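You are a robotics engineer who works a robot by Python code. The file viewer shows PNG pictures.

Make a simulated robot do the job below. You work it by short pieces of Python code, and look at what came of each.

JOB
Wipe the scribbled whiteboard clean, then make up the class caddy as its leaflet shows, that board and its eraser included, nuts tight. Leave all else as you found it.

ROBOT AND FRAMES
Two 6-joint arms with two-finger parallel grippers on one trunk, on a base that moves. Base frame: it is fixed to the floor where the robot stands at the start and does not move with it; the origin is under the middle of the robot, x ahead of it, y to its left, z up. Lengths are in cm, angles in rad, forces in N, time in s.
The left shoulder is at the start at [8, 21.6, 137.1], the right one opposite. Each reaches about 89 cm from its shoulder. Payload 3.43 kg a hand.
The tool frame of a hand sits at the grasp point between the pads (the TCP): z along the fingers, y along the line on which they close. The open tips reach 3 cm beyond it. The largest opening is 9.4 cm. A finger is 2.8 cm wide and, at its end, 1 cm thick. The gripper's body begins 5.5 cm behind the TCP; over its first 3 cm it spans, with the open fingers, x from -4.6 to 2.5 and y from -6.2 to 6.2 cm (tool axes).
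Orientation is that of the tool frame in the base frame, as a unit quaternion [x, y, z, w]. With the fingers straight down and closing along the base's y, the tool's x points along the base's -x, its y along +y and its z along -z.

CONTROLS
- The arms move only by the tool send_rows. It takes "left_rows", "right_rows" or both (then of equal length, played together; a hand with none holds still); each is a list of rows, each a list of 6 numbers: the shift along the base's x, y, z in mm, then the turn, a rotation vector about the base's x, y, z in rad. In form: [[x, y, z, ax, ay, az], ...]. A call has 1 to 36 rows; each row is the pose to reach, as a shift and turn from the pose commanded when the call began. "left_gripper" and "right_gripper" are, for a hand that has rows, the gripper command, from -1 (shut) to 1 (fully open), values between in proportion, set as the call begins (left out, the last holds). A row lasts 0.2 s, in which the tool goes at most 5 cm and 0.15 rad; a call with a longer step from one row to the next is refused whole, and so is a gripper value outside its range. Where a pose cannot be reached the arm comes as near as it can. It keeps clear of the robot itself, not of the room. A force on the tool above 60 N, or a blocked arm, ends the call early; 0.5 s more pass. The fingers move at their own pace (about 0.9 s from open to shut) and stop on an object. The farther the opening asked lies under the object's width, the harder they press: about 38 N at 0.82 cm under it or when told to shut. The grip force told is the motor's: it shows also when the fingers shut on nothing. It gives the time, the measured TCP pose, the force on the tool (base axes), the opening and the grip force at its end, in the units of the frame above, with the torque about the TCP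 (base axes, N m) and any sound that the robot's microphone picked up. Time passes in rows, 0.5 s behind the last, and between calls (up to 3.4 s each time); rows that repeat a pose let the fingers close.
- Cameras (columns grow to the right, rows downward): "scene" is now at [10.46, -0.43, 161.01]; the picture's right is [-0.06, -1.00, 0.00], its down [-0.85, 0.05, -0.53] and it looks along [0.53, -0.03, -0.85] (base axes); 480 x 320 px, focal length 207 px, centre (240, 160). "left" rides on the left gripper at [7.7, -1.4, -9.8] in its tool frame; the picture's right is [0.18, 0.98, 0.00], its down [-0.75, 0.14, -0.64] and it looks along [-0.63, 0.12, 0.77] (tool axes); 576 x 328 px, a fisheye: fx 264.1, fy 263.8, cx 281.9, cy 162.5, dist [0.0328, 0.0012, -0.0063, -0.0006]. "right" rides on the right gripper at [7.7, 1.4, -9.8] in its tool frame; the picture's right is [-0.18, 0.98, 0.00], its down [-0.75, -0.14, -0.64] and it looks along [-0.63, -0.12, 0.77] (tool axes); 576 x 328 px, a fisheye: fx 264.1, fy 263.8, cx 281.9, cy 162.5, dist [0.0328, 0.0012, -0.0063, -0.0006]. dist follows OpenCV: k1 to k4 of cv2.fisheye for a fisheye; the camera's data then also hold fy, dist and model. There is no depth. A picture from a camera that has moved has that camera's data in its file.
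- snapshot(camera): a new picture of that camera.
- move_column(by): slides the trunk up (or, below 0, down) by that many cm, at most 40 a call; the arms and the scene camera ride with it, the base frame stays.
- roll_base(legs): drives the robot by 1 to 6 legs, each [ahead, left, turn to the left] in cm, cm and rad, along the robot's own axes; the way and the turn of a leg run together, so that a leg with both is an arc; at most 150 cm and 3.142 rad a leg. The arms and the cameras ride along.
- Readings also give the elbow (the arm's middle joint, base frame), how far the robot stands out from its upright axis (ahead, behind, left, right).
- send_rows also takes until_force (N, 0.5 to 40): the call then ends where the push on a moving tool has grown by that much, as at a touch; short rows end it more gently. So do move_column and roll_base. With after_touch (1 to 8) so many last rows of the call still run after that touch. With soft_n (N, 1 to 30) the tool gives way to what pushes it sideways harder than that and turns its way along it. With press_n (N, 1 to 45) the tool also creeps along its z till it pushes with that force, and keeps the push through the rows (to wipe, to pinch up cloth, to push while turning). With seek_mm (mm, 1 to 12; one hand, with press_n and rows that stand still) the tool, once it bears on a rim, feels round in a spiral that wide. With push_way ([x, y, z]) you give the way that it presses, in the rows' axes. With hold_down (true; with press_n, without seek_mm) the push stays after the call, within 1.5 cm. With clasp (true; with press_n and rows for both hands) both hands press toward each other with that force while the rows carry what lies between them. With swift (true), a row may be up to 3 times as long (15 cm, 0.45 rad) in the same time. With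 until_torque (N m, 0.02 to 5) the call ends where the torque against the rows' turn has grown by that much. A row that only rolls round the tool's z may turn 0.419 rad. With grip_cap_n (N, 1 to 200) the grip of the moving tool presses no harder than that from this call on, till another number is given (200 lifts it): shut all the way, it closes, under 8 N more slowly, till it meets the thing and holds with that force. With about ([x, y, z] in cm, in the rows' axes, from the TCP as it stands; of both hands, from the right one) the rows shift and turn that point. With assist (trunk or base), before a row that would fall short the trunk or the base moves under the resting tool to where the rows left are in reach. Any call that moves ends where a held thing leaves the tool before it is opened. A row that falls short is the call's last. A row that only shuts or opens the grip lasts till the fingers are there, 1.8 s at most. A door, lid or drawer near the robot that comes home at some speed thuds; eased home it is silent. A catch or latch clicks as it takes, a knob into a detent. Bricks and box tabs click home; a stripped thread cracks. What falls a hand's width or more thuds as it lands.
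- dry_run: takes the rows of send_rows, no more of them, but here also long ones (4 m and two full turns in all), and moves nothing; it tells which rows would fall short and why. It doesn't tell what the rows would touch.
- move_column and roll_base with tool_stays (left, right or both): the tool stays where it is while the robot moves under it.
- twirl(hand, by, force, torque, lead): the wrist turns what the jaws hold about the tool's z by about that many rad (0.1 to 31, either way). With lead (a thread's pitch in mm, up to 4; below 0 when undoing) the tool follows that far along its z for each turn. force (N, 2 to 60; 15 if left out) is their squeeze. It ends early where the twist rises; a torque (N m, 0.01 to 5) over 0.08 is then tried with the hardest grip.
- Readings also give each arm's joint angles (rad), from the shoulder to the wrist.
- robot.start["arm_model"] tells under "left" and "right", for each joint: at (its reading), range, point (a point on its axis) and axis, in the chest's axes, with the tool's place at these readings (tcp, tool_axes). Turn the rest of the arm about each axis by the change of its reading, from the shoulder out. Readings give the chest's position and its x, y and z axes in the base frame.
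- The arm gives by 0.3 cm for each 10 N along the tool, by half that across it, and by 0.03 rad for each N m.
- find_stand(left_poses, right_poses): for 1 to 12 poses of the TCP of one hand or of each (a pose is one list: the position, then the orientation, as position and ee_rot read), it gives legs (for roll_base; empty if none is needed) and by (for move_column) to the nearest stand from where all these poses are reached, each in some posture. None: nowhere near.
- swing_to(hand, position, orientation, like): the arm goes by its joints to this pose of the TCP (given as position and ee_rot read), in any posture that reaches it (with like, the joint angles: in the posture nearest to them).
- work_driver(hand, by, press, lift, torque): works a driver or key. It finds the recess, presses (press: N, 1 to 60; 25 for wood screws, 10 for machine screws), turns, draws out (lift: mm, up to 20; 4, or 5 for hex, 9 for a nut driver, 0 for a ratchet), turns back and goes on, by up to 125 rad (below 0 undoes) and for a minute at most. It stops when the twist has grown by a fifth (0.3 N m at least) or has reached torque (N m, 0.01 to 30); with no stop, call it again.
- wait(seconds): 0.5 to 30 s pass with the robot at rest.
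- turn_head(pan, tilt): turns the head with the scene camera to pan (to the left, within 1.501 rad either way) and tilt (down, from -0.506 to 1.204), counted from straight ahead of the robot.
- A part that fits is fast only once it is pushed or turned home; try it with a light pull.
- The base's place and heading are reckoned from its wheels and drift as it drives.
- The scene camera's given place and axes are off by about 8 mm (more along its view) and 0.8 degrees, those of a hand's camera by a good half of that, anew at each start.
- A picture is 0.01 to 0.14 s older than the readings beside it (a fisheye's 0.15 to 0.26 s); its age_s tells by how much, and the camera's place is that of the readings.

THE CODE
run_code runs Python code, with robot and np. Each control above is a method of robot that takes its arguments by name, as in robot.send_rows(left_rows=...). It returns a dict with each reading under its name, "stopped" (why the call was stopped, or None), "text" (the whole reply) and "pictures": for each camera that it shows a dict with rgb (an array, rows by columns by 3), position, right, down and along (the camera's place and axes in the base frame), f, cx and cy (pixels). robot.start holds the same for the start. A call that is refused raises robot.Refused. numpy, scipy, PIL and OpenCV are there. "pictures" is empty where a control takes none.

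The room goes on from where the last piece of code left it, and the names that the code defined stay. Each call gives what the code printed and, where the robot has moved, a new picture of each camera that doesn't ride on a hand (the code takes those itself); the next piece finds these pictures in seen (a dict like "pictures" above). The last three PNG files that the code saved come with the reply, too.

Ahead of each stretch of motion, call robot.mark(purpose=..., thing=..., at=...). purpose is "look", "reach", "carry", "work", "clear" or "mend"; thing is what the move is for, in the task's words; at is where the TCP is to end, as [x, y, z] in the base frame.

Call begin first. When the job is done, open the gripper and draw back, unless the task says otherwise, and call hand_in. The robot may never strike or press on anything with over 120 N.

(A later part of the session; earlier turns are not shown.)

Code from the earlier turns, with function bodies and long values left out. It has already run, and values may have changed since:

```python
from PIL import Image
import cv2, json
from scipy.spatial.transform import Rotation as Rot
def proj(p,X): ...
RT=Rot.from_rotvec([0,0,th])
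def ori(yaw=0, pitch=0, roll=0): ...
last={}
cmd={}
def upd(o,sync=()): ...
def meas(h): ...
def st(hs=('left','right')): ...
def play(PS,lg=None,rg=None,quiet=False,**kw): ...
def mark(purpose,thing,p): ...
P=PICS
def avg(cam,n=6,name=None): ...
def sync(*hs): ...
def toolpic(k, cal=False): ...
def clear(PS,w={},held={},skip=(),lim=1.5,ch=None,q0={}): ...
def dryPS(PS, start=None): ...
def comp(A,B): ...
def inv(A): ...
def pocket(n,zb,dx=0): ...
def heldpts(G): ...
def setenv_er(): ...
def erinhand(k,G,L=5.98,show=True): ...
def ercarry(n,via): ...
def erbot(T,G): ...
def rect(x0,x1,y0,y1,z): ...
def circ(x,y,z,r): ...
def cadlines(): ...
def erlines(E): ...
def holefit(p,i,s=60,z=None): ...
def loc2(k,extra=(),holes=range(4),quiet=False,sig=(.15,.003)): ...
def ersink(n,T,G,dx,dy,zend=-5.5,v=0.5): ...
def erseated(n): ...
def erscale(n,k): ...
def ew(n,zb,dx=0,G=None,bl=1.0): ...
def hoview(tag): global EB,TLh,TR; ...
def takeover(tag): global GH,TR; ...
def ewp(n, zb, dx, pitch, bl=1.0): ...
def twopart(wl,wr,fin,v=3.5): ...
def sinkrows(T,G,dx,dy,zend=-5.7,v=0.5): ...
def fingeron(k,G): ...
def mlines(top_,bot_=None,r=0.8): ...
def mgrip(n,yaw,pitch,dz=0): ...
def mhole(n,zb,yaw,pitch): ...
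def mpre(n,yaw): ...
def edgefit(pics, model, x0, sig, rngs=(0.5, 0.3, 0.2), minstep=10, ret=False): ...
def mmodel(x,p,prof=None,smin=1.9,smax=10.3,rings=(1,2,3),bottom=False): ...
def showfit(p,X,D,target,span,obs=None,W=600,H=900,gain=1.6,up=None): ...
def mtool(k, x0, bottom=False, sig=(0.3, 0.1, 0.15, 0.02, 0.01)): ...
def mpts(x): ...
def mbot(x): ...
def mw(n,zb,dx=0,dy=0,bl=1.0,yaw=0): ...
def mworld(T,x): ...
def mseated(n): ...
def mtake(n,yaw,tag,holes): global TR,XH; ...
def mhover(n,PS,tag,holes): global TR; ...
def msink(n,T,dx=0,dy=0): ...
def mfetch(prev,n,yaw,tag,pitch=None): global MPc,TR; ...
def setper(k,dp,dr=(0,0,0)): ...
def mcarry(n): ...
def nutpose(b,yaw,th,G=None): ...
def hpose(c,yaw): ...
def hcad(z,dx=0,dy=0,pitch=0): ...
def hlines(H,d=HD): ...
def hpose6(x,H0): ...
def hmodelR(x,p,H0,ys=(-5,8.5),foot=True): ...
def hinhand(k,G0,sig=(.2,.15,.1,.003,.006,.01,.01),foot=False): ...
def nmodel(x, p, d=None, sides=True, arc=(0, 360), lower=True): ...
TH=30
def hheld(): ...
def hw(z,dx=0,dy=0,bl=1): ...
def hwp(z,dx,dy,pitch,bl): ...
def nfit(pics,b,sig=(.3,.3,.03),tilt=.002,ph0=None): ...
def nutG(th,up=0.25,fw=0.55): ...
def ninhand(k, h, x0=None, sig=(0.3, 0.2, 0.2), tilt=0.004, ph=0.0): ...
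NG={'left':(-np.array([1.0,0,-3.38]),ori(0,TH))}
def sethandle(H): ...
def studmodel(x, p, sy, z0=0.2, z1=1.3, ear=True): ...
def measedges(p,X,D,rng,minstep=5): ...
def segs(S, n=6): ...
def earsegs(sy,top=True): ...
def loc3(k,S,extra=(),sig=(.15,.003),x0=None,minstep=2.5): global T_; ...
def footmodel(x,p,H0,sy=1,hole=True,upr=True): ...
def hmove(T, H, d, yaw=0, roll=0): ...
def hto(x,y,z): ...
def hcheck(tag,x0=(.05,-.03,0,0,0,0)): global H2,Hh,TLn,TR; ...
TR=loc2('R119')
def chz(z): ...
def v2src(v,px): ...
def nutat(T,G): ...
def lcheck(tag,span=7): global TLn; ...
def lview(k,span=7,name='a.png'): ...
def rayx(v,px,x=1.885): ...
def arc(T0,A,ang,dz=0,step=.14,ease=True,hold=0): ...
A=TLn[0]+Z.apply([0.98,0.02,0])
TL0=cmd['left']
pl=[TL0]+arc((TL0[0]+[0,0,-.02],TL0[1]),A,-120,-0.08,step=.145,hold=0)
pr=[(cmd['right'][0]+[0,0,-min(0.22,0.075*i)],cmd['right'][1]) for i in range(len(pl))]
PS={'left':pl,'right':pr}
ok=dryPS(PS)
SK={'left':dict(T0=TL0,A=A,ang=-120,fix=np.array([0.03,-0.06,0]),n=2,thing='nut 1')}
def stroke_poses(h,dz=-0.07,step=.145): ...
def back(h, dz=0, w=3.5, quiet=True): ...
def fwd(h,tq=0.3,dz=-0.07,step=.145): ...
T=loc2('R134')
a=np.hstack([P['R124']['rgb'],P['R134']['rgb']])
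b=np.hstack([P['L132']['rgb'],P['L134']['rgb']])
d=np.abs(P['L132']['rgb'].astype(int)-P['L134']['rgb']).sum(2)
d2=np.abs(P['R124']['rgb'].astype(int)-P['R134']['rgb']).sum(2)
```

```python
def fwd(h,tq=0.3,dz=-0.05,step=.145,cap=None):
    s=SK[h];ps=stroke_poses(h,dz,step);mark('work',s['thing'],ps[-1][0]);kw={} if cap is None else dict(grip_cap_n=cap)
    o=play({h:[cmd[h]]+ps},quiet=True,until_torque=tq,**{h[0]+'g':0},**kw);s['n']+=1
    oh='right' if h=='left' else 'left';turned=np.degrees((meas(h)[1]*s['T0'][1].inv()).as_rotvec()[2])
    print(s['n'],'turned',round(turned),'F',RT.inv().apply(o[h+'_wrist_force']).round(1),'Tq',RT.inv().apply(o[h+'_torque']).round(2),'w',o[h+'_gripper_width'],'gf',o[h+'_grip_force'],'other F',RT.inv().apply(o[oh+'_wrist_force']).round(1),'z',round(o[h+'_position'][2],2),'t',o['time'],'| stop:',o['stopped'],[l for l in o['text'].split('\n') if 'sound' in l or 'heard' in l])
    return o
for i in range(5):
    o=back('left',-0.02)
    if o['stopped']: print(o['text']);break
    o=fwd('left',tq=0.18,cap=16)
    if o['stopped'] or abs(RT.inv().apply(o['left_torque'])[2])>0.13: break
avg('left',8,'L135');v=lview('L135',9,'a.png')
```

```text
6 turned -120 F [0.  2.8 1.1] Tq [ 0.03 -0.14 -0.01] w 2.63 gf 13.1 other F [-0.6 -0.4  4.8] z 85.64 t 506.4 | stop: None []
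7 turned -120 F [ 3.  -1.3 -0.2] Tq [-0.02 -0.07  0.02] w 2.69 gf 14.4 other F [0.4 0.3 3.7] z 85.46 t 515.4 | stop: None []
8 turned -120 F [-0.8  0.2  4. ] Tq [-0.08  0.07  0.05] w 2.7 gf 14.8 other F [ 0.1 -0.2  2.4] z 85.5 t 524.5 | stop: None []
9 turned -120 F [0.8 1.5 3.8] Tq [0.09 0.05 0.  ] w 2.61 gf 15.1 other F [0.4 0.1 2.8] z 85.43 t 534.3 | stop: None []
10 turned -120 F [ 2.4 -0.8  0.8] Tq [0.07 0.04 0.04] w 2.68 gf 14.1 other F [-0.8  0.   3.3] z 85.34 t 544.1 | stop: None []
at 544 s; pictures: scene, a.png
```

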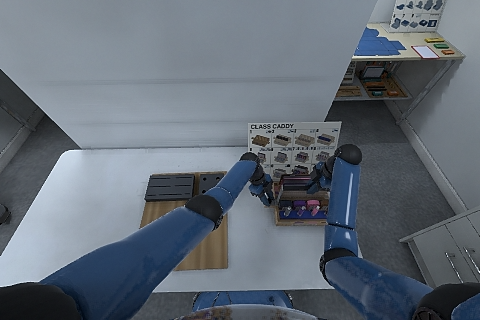

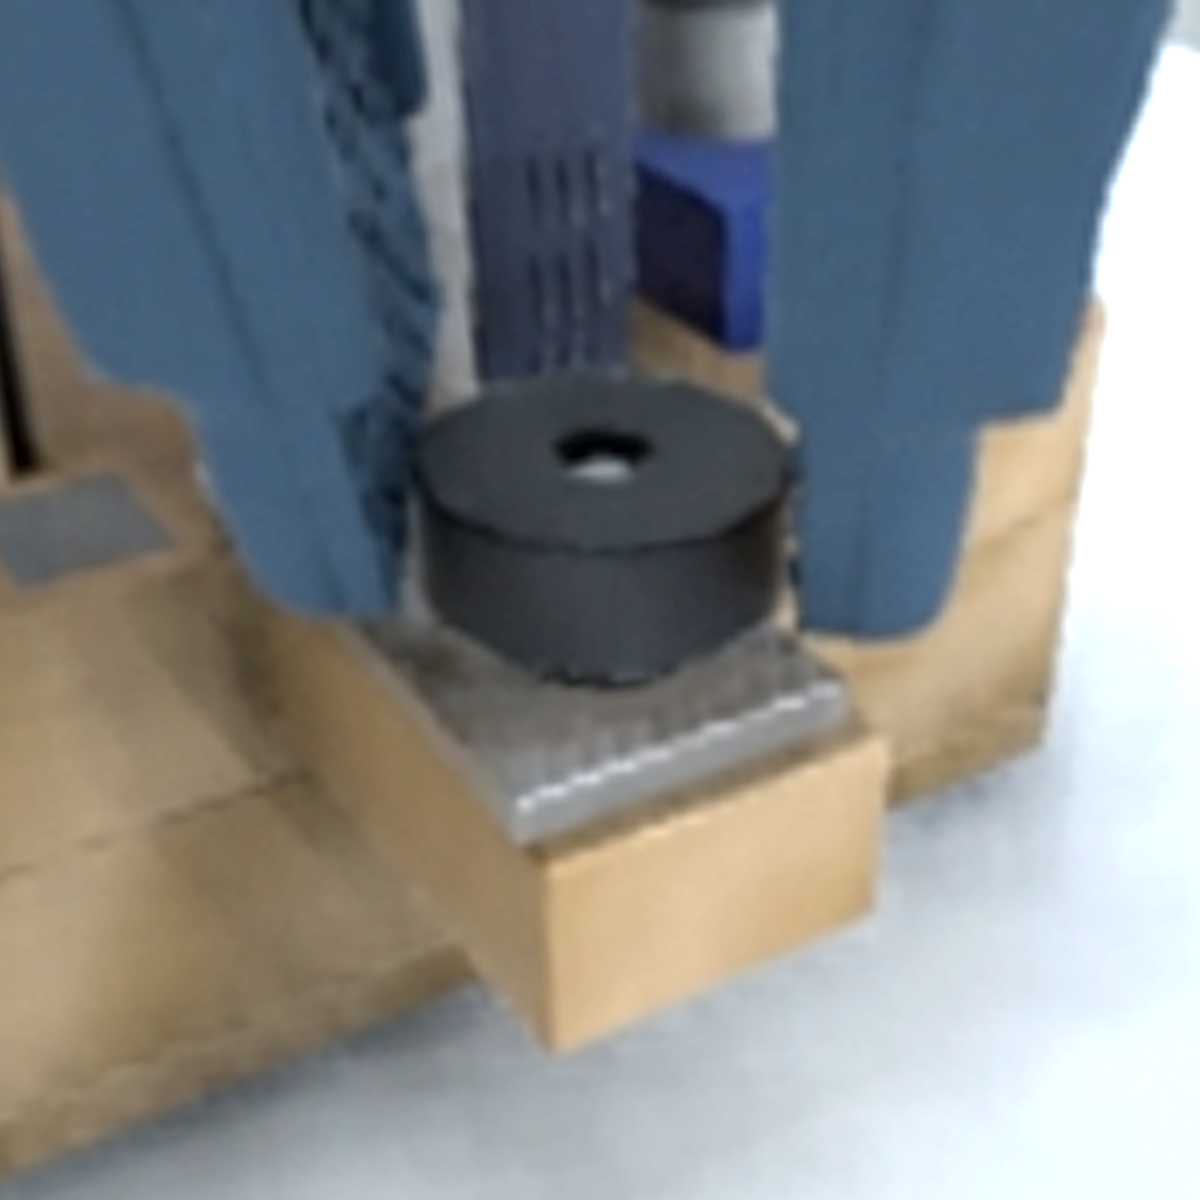

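```python
for i in range(4):
    o=back('left',-0.02)
    if o['stopped']: print(o['text']);break
    o=fwd('left',tq=0.18,dz=-0.04)
    if o['stopped'] or abs(RT.inv().apply(o['left_torque'])[2])>0.13: break
print(o['text'][:300])
avg('left',8,'L136');v=lview('L136',9,'a.png')
```

```text
11 turned -120 F [ 1.5 -0.3  2.8] Tq [-0.07 -0.06  0.04] w 2.72 gf 13.6 other F [-0.8  0.5  4. ] z 85.45 t 553.3 | stop: None []
12 turned -120 F [ 1.  -3.6  1. ] Tq [-0.13  0.03  0.07] w 2.62 gf 13.9 other F [-1.7  1.3  4.5] z 85.34 t 562.2 | stop: None []
13 turned -105 F [ 0.8 -0.   1. ] Tq [-0.01 -0.04 -0.09] w 2.62 gf 14.7 other F [0.8 0.  0.2] z 85.47 t 571.5 | stop: stopped in row 16 (left hand): the torque grew by the amount asked; the commanded pose is now the measured one []
time: 571.5
left_position: [78.08, 23.78, 85.47]
left_ee_rot: [0.54, 0.799, -0.149, 0.218]
left_wrist_force: [0.6, 0.6, 1.0]
left_torque: [0.02, -0.03, -0.09]
left_gripper_width: 2.62
left_grip_force: 14.7
left_joint angles: [-0.454, 0.511, 0.0, 0.841, 0.545, -1.363, -1.644]
left_elbow: [45.64, 23.1
at 571 s; pictures: scene, a.png
```

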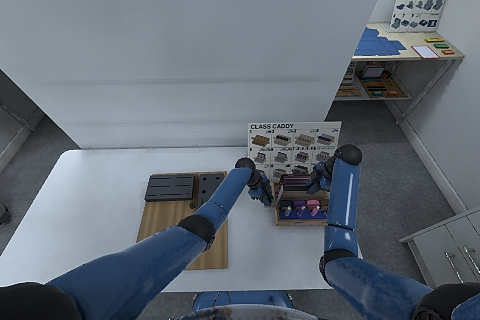

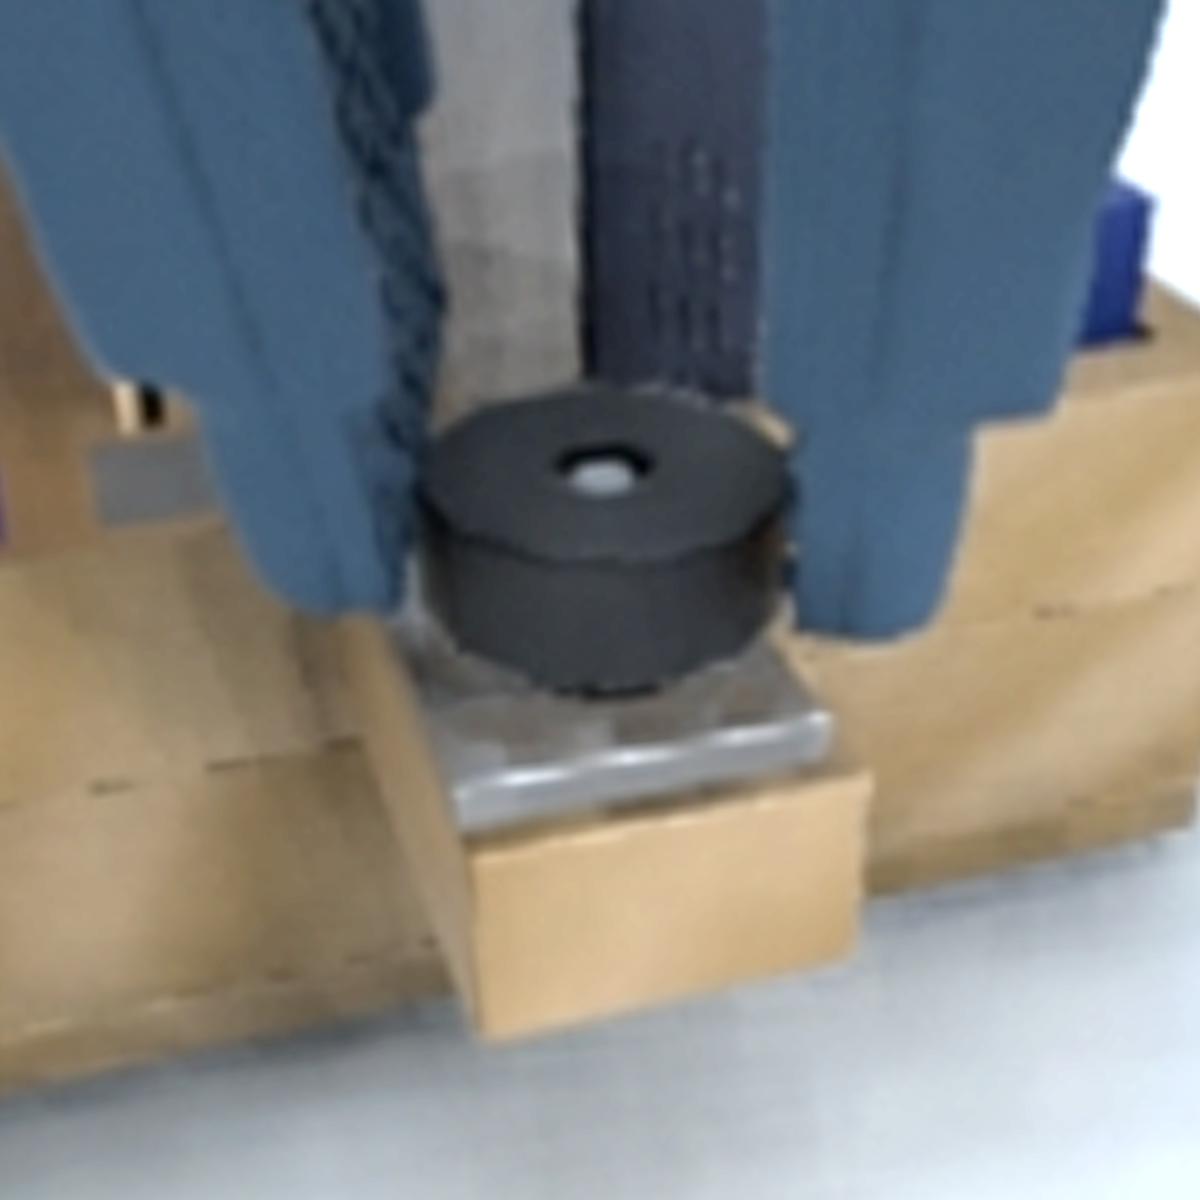

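```python
s=SK['left'];h='left'
Zs=(s['T0'][1]*NG['left'][1].inv());AX=Zs.inv().apply(s['A']-s['T0'][0])*[1,1,0];print(AX)
def axisnow(h,AX): p,R=cmd[h];return p+(R*NG[h][1].inv()).apply(AX)
ps=arc(cmd[h],axisnow(h,AX),-15,0,step=.022,ease=False,hold=2)
mark('work','nut 1',ps[-1][0]);R0=cmd[h][1]
o=play({h:[cmd[h]]+ps},lg=0,grip_cap_n=200,until_torque=0.55)
print('turned',np.degrees((meas(h)[1]*R0.inv()).as_rotvec()).round(1),o['text'][-200:],[l for l in o['text'].split('\n') if 'sound' in l or 'heard' in l])
print(RT.inv().apply(o['right_torque']))
avg('left',8,'L137');v=lview('L137',9,'a.png')
```

```text
[0.98 0.02 0.  ]
left p [ 70.84 -41.03  85.41] z [-0.329 -0.389 -0.861] y [ 0.772 -0.636 -0.008] F [-0.7  0.7  2.1] Tq [-0.01  0.02  0.14] w 2.58 gf 37.0 q [-0.46  0.68  0.    0.55  0.53 -1.38 -1.92]
t 574.5 stopped None chest [ 21.  -29.1 143.5] ['left_mean force: [-1.08, -0.16, 1.43]', 'right_mean force: [-0.36, 0.09, 0.84]', "left joints allow a turn about the tool's z of: [1.047, -4.887]"]
turned [  0.2   0.3 -14.3] ]
stands out: [62.1, 40.8, 33.1, 40.0]
chest position: [35.6, -4.47, 143.46]
chest axes: [[0.7022, 0.7119, 0.0002], [-0.7119, 0.7022, -0.0001], [-0.0002, -0.0001, 1.0]]
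head pan, tilt: [-0.002, 0.951] []
[-0.015 -0.014  0.01 ]
at 575 s; pictures: scene, a.png
```

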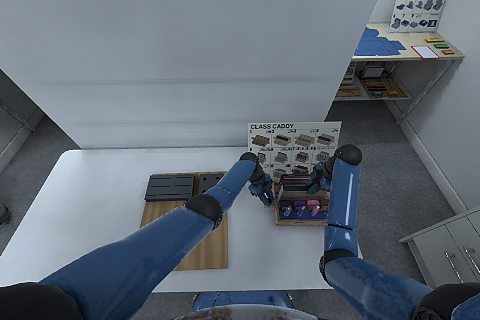

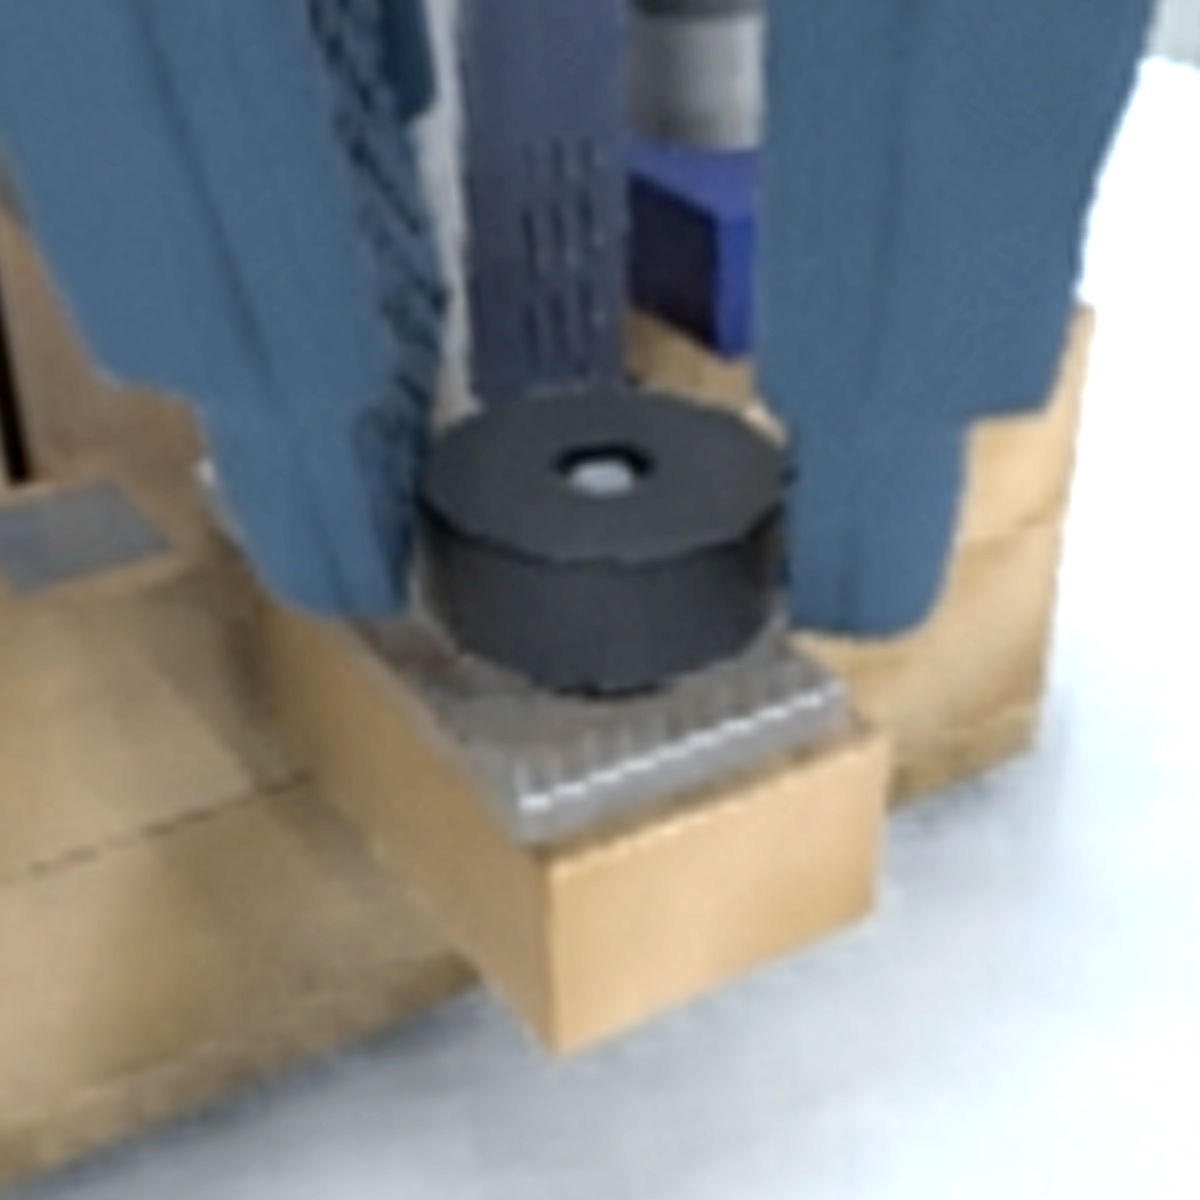

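```python
o=back('left',-0.03)
avg('left',6,'L138');v=lview('L138',9,'b.png')
s=SK['left'];ps=arc(s['T0'],s['A'],-40,-0.01,step=.04,ease=False,hold=0)
mark('work','nut 1',ps[-1][0]);R0=cmd[h][1]
o=play({h:[cmd[h]]+ps},lg=0,until_torque=0.5)
print('turned',np.degrees((meas(h)[1]*R0.inv()).as_rotvec()).round(1),[l for l in o['text'].split('\n') if 'sound' in l or 'heard' in l])
print(RT.inv().apply(o['right_torque']))
avg('left',8,'L139');v=lview('L139',9,'a.png')
```

```text
left p [ 69.76 -41.41  85.24] z [ 0.318 -0.392 -0.863] y [ 0.759  0.651 -0.016] F [ -3.3 -10.3   0.7] Tq [-0.18  0.03  0.21] w 2.57 gf 37.8 q [-0.62  0.2   0.    1.31  0.14 -1.   -0.25]
t 583.9 stopped None chest [ 20.9 -29.2 143.5] ["left joints allow a turn about the tool's z of: [2.618, -3.142]"]
turned [ -0.4   0.2 -39.4] []
[-0.043 -0.027 -0.02 ]
at 584 s; pictures: scene, b.png, a.png
```

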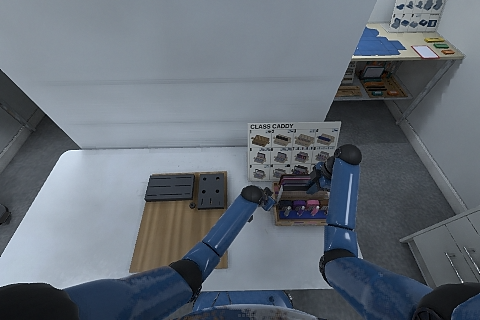

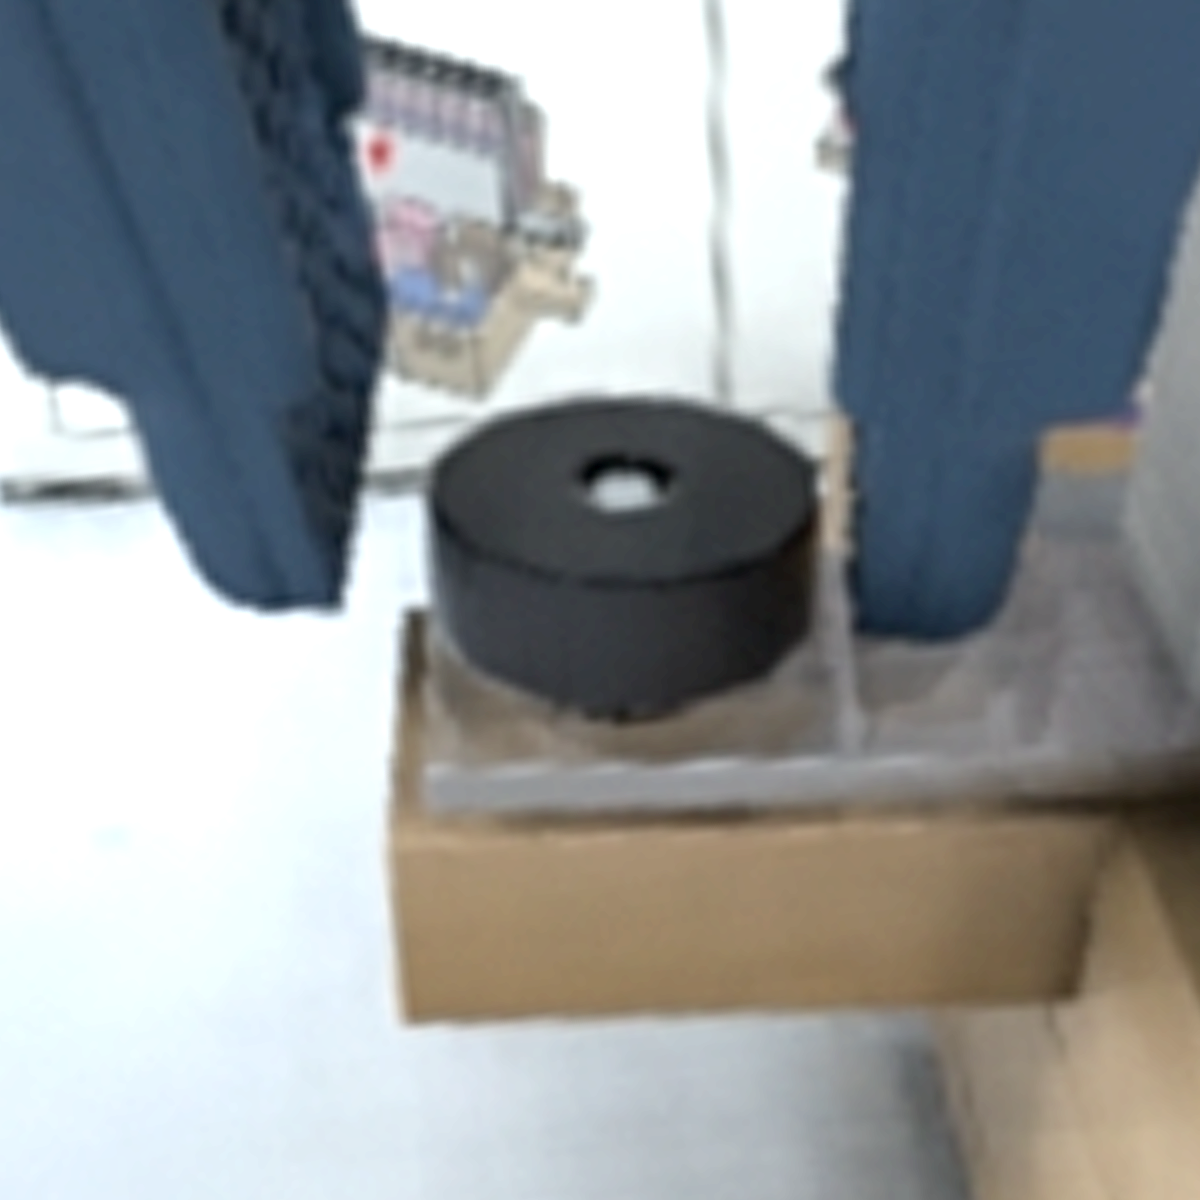

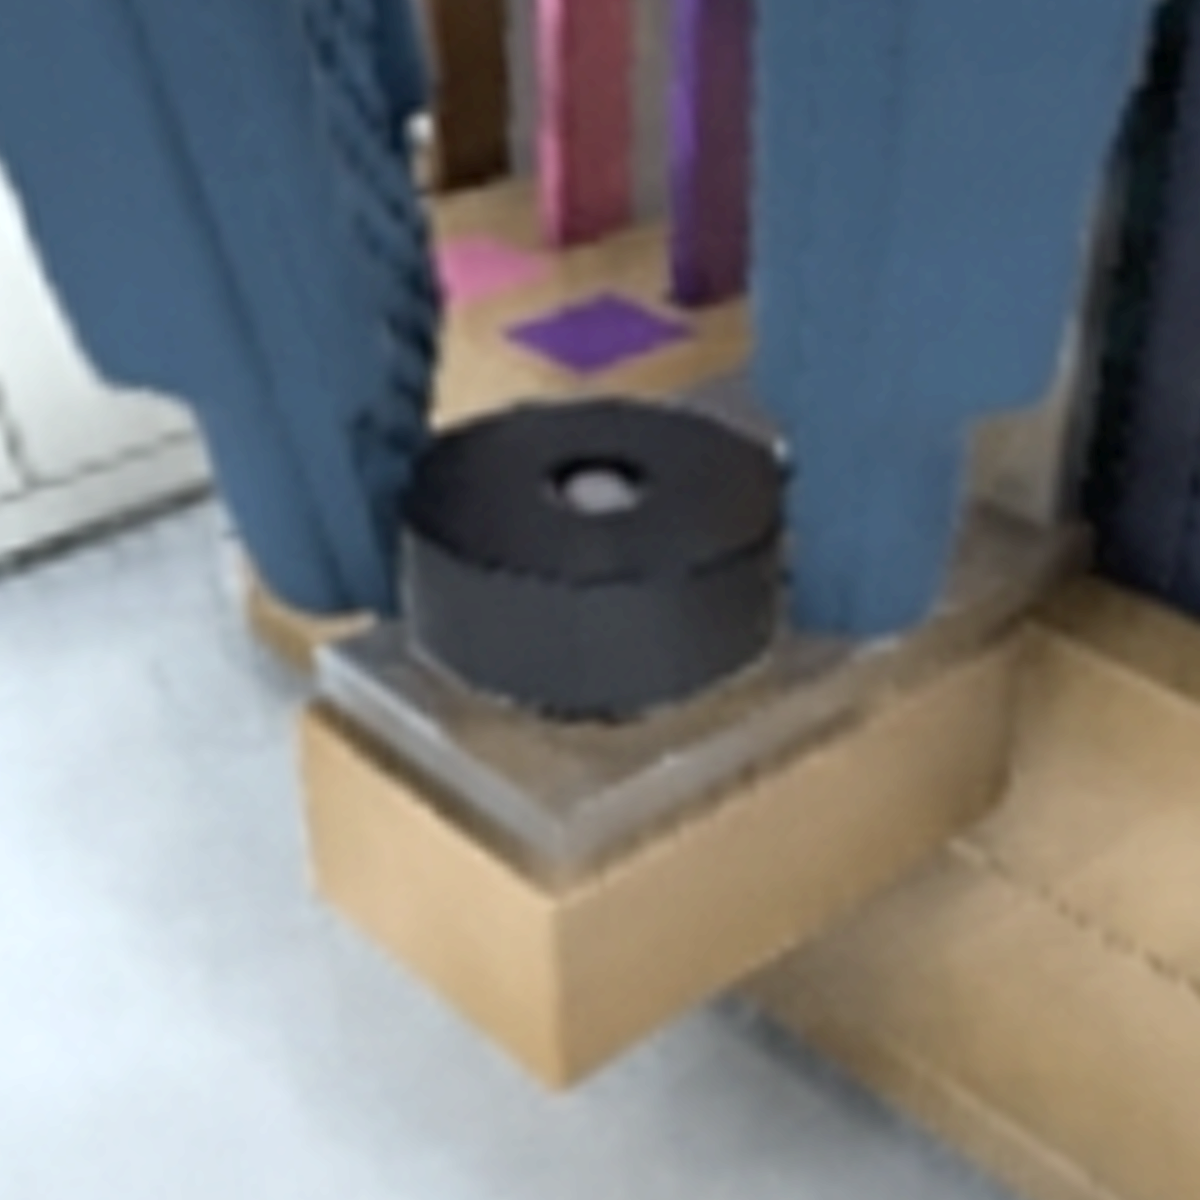

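```python
def nphase(k,b,name=None):
    # unwrap the nut's top face in the level tool frame and read the phase of its 12 corners
    p=toolpic(k,True);Q=ori(0,TH).as_matrix();q=dict(p);q.update(position=Q@p['position'],right=Q@p['right'],down=Q@p['down'],along=Q@p['along'])
    return q
def toppic(q,c,z,span=4,N=500):
    xs,ys=np.meshgrid(np.linspace(span/2,-span/2,N),np.linspace(span/2,-span/2,N));X=np.c_[c[0]+ys.ravel(),c[1]+xs.ravel(),np.full(N*N,z)]
    uv=proj(q,X).reshape(N,N,2).astype(np.float32);im=cv2.remap(q['rgb'],uv[...,0],uv[...,1],cv2.INTER_CUBIC);return (np.clip(im/255*4,0,1)**.9*255).astype(np.uint8)
ims=[]
for k in ('L134','L135','L136','L137','L138','L139'):
    q=nphase(k,None);x,im=ninhand(k,'left',np.r_[0.95,0,-3.85,0,0,0],sig=(.05,.2,.3),ph=0.12)
    ims.append(toppic(q,x,x[2]+1.58))
Image.fromarray(np.vstack([np.hstack(ims[:3]),np.hstack(ims[3:])])).save('a.png')
print(RT.inv().apply(o['right_wrist_force']))
```

```text
edges [62] med 0.42
nut in hand [ 0.993  0.026 -3.713  0.     0.003  0.318] [0.043 0.01  0.025 0.004 0.004 0.01 ] plan [ 0.88 -0.   -3.52]
edges [55] med 0.6
nut in hand [ 0.965  0.007 -3.677  0.001 -0.001 -0.005] [0.045 0.012 0.027 0.004 0.004 0.013] plan [ 0.88 -0.   -3.52]
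edges [61] med 0.75
nut in hand [ 0.973 -0.034 -3.841 -0.     0.003  0.078] [0.044 0.011 0.026 0.004 0.004 0.012] plan [ 0.88 -0.   -3.52]
edges [61] med 0.67
nut in hand [ 0.971  0.015 -3.816 -0.001  0.001  0.307] [0.043 0.011 0.028 0.004 0.004 0.011] plan [ 0.88 -0.   -3.52]
edges [60] med 0.4
nut in hand [ 0.906 -0.121 -3.907  0.001 -0.001  0.095] [0.041 0.01  0.023 0.004 0.004 0.01 ] plan [ 0.88 -0.   -3.52]
edges [59] med 0.34
nut in hand [ 0.932  0.063 -3.952  0.002 -0.001  0.183] [0.041 0.011 0.024 0.004 0.004 0.009] plan [ 0.88 -0.   -3.52]
[0.002 4.104 2.5  ]
at 584 s; pictures: a.png
```

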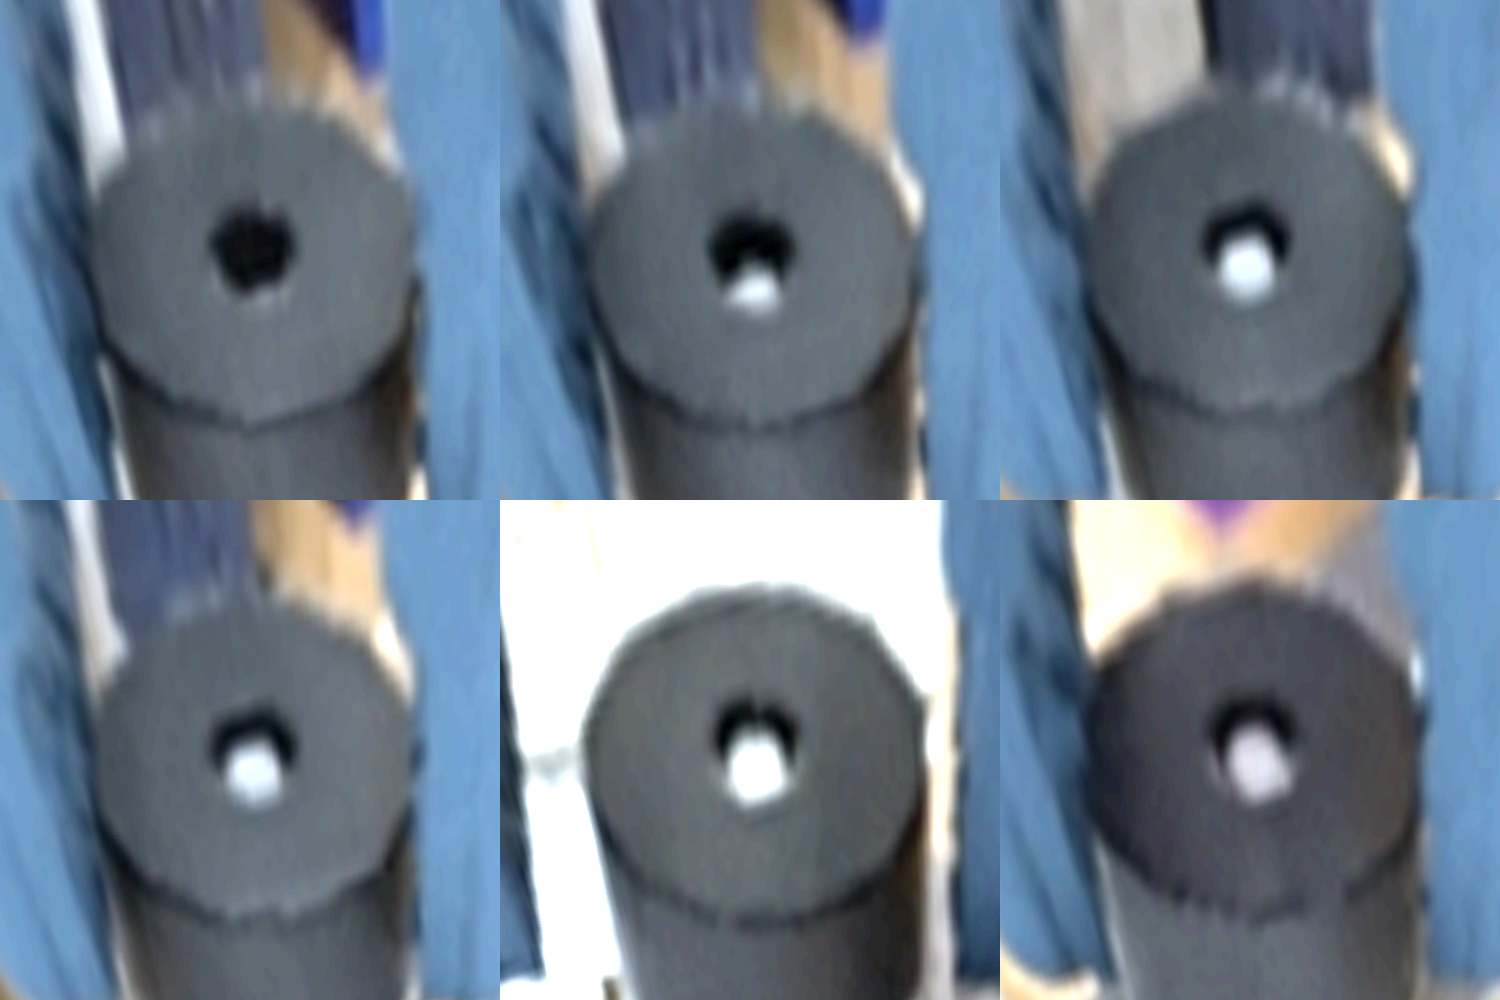

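```python
o=robot.snapshot(camera='left');print([k for k in o.keys()])
o=robot.wait(seconds=0.5);upd(o);st();print(o['text'][:1200])
```

```text
['stopped', 'text', 'taken', 'pictures']
left p [ 69.77 -41.4   85.24] z [ 0.316 -0.394 -0.863] y [ 0.762  0.648 -0.017] F [ -3.6 -10.8  -0.2] Tq [-0.17 -0.02  0.05] w 2.57 gf 37.9 q [-0.62  0.2   0.    1.31  0.15 -1.   -0.26]
right p [ 69.8  -57.56  96.15] z [ 0.007  0.261 -0.965] y [-1.    0.03  0.  ] F [0.6 4.8 1.4] Tq [-0.08 -0.03  0.01] w 1.72 gf 38.1 q [ 0.25  0.23  0.    1.69  0.28 -1.96 -1.72]
t 584.4 stopped None chest [ 20.9 -29.2 143.5] ['left_mean force: [5.45, -10.16, 0.05]', 'right_mean force: [-3.29, 3.04, 1.5]']
time: 584.4
left_position: [77.86, 22.79, 85.24]
left_ee_rot: [0.02, 0.965, -0.014, 0.261]
left_wrist_force: [5.5, -10.0, -0.2]
left_mean force: [5.45, -10.16, 0.05]
left_torque: [-0.1, -0.14, 0.05]
left_gripper_width: 2.57
left_grip_force: 37.9
left_joint angles: [-0.62, 0.201, 0.0, 1.309, 0.147, -0.998, -0.26]
left_elbow: [36.54, 18.34, 108.55]
right_position: [89.7, 11.79, 96.15]
right_ee_rot: [0.917, -0.377, -0.122, -0.05]
right_wrist_force: [-3.1, 3.7, 1.4]
right_mean force: [-3.29, 3.04, 1.5]
right_torque: [-0.03, -0.08, 0.01]
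right_gripper_width: 1.72
right_grip_force: 38.1
right_joint angles: [0.253, 0.227, 0.0, 1.686, 0.276, -1.963, -1.723]
right_elbow: [66.76, -8.11, 108.73]
trunk travel left (down, up): [-76.5, 7.5]
robot x, y, heading: [35.64, -4.67, 0.794]
stands out: [54.3, 40.8, 33.1, 40.0]
chest position: [35.66, -4.64, 143.46]
chest axes: [[0.7023, 0.7119, 0.0003], [-0.7119, 0.7023, 0.0008], [0.0003, -0.0008, 1.0]]
head pan, tilt: [-0.002, 0.951]
at 584 s; pictures: scene
```

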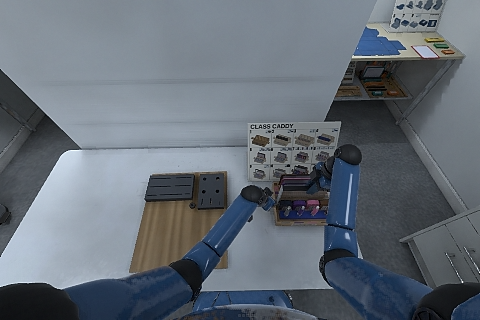

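```python
p,R=cmd[h];d=np.array([-0.07,-0.2,0]);A2=p+d+(R*NG[h][1].inv()).apply([0.93,0,0])
ps=arc((p+d,R),A2,-75,-0.02,step=.06,ease=False,hold=0)
ps=[(a-d*max(0,1-(i+1)/3),b) for i,(a,b) in enumerate(ps)]
mark('work','nut 1',ps[-1][0]);R0=cmd[h][1]
o=play({h:ps},until_torque=0.4)
print('turned',np.degrees((meas(h)[1]*R0.inv()).as_rotvec()).round(1),[l for l in o['text'].split('\n') if 'sound' in l or 'heard' in l])
print(RT.inv().apply(o['right_torque']),RT.inv().apply(o['right_wrist_force']))
avg('left',8,'L140');v=lview('L140',9,'a.png')
```

```text
left p [ 70.73 -41.38  85.2 ] z [-0.294 -0.418 -0.86 ] y [ 0.828 -0.561 -0.01 ] F [-7.4 -4.6  1.8] Tq [-0.22  0.11  0.25] w 2.59 gf 38.5 q [-0.46  0.63  0.    0.62  0.55 -1.36 -1.82]
t 592.9 stopped None chest [ 20.9 -28.9 143.4] ["left joints allow a turn about the tool's z of: [1.047, -4.712]"]
turned [ -0.5   0.1 -74.1] []
[-0.106  0.011 -0.29 ] [ 3.799  5.457 -0.6  ]
at 593 s; pictures: scene, a.png
```

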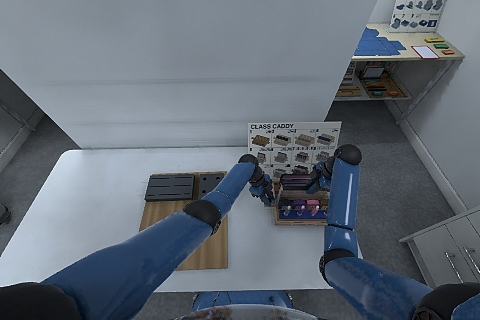

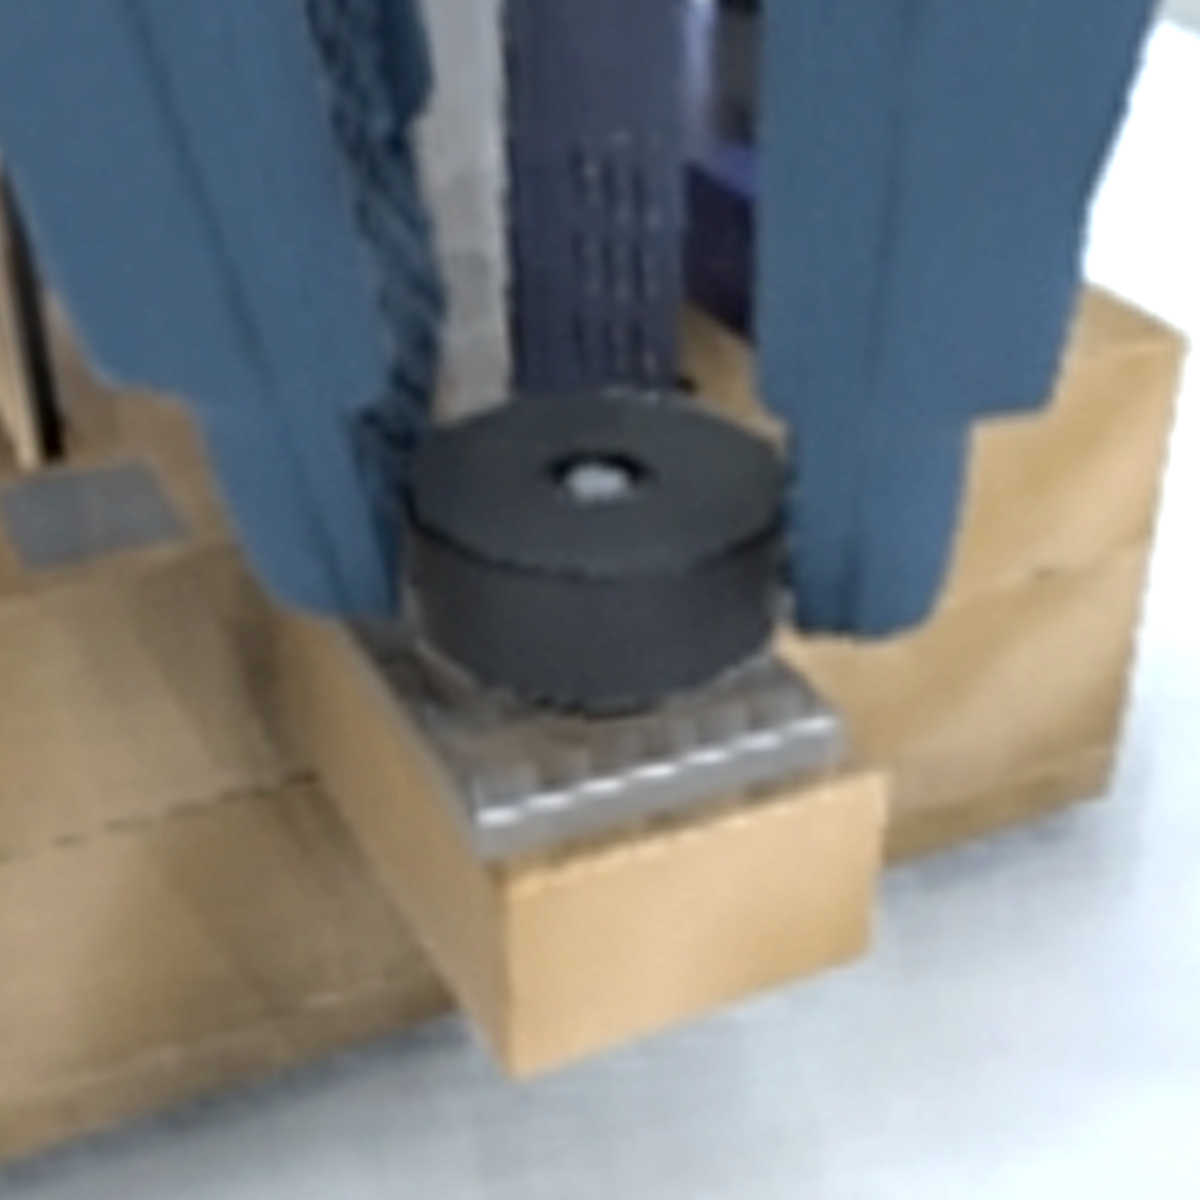

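```python
avg('left',30,'L140')
def crop(k,g=4.5,box=(250,95,316,150),s=11):
    a=P[k]['rgb'][box[1]:box[3],box[0]:box[2]].astype(np.float32);a=cv2.resize(a,None,fx=s,fy=s,interpolation=cv2.INTER_LANCZOS4)[::-1,::-1]
    return (np.clip(a/255*g,0,1)**1.0*255).astype(np.uint8)
Image.fromarray(np.vstack([np.hstack([crop('L136'),crop('L137')]),np.hstack([crop('L139'),crop('L140')])])).save('a.png')
```

```text
at 593 s; pictures: a.png
```

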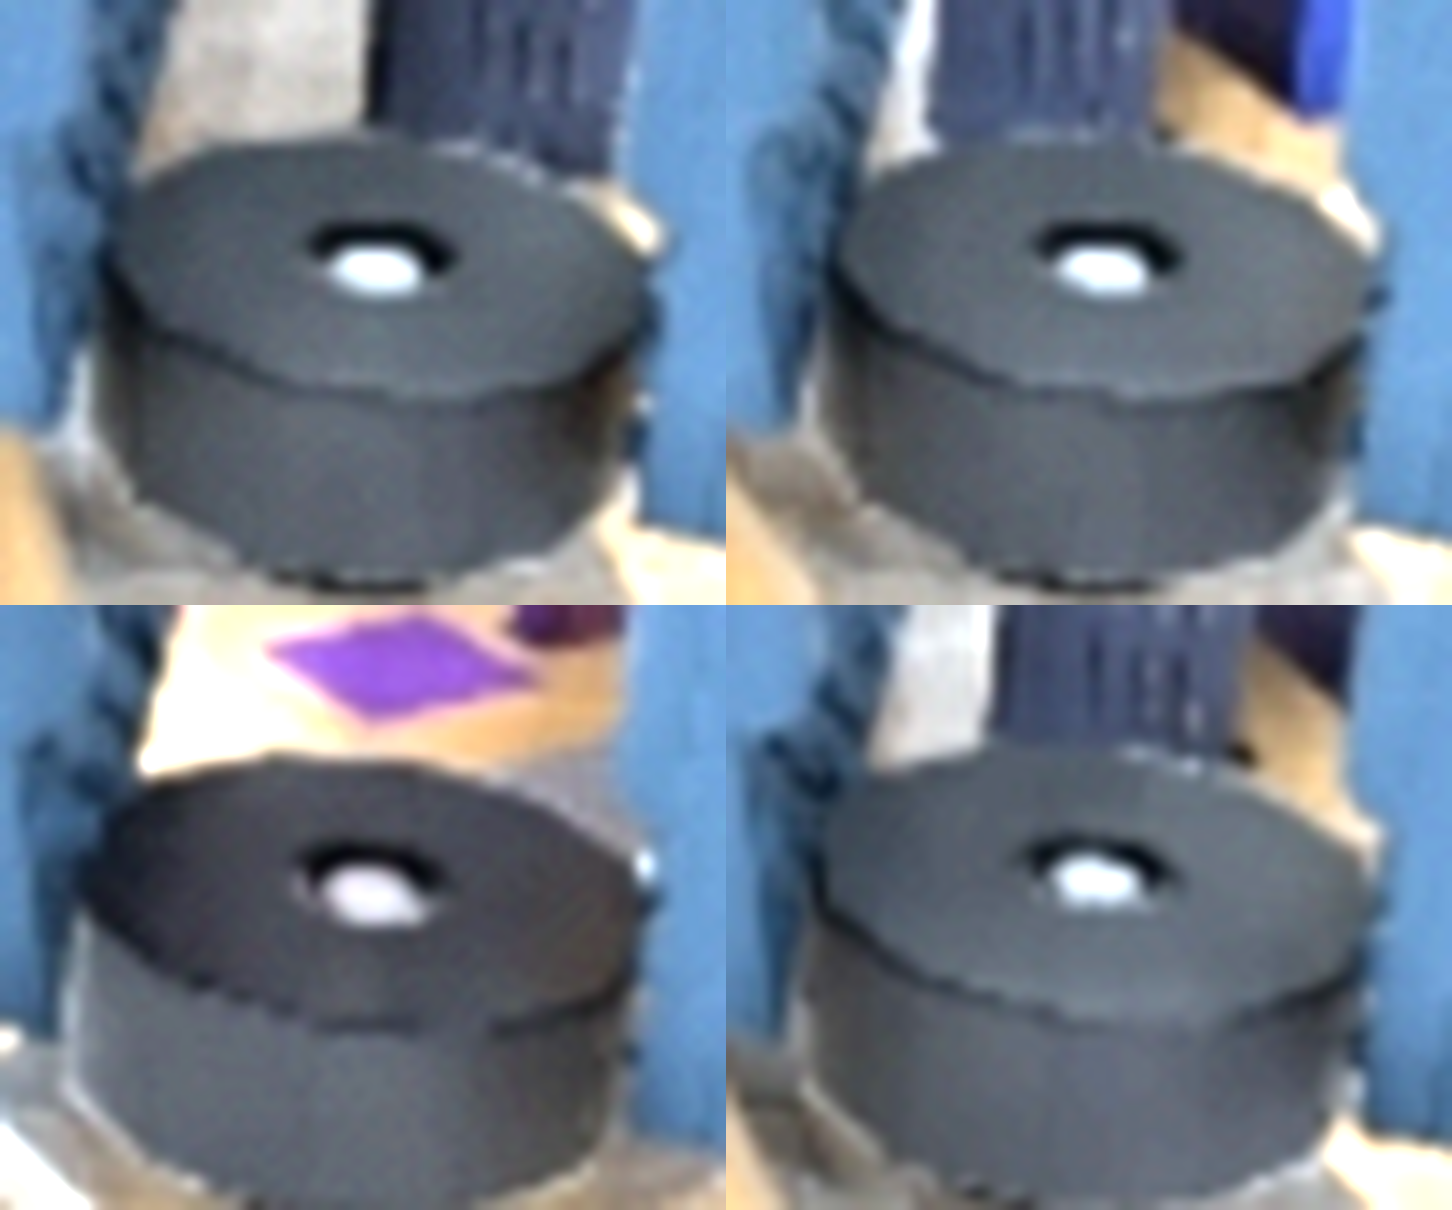

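```python
s=SK['left'];dd=np.array([-0.22,-0.12,0]);s['A']=s['A']+dd;s['T0']=(s['T0'][0]+dd,s['T0'][1])
o=back('left',-0.17,quiet=False)
avg('left',12,'L141');v=lview('L141',9,'a.png')
x,im=ninhand('L141','left',np.r_[0.95,0,-3.75,0,0,0],sig=(.05,.2,.3),ph=0.12)
Image.fromarray(np.vstack([np.hstack([crop('L131',3),crop('L133',3)]),np.hstack([crop('L138',3),crop('L141',3)])])).save('b.png')
```

```text
left p [ 69.5  -41.67  84.95] z [ 0.493 -0.089 -0.865] y [ 0.164  0.986 -0.008] F [0.5 0.5 0.3] Tq [-0.01 -0.06 -0.01] w 3.51 gf 0.1 q [-0.8   0.25  0.    1.24 -0.35 -1.08  0.76]
t 597.9 stopped None chest [ 21.2 -29.  143.4] ["left joints allow a turn about the tool's z of: [3.665, -2.269]"]
edges [58] med 0.39
nut in hand [ 0.985 -0.068 -3.509  0.001  0.002 -0.063] [0.042 0.012 0.023 0.004 0.004 0.01 ] plan [ 0.88 -0.   -3.52]
at 598 s; pictures: scene, a.png, b.png
```

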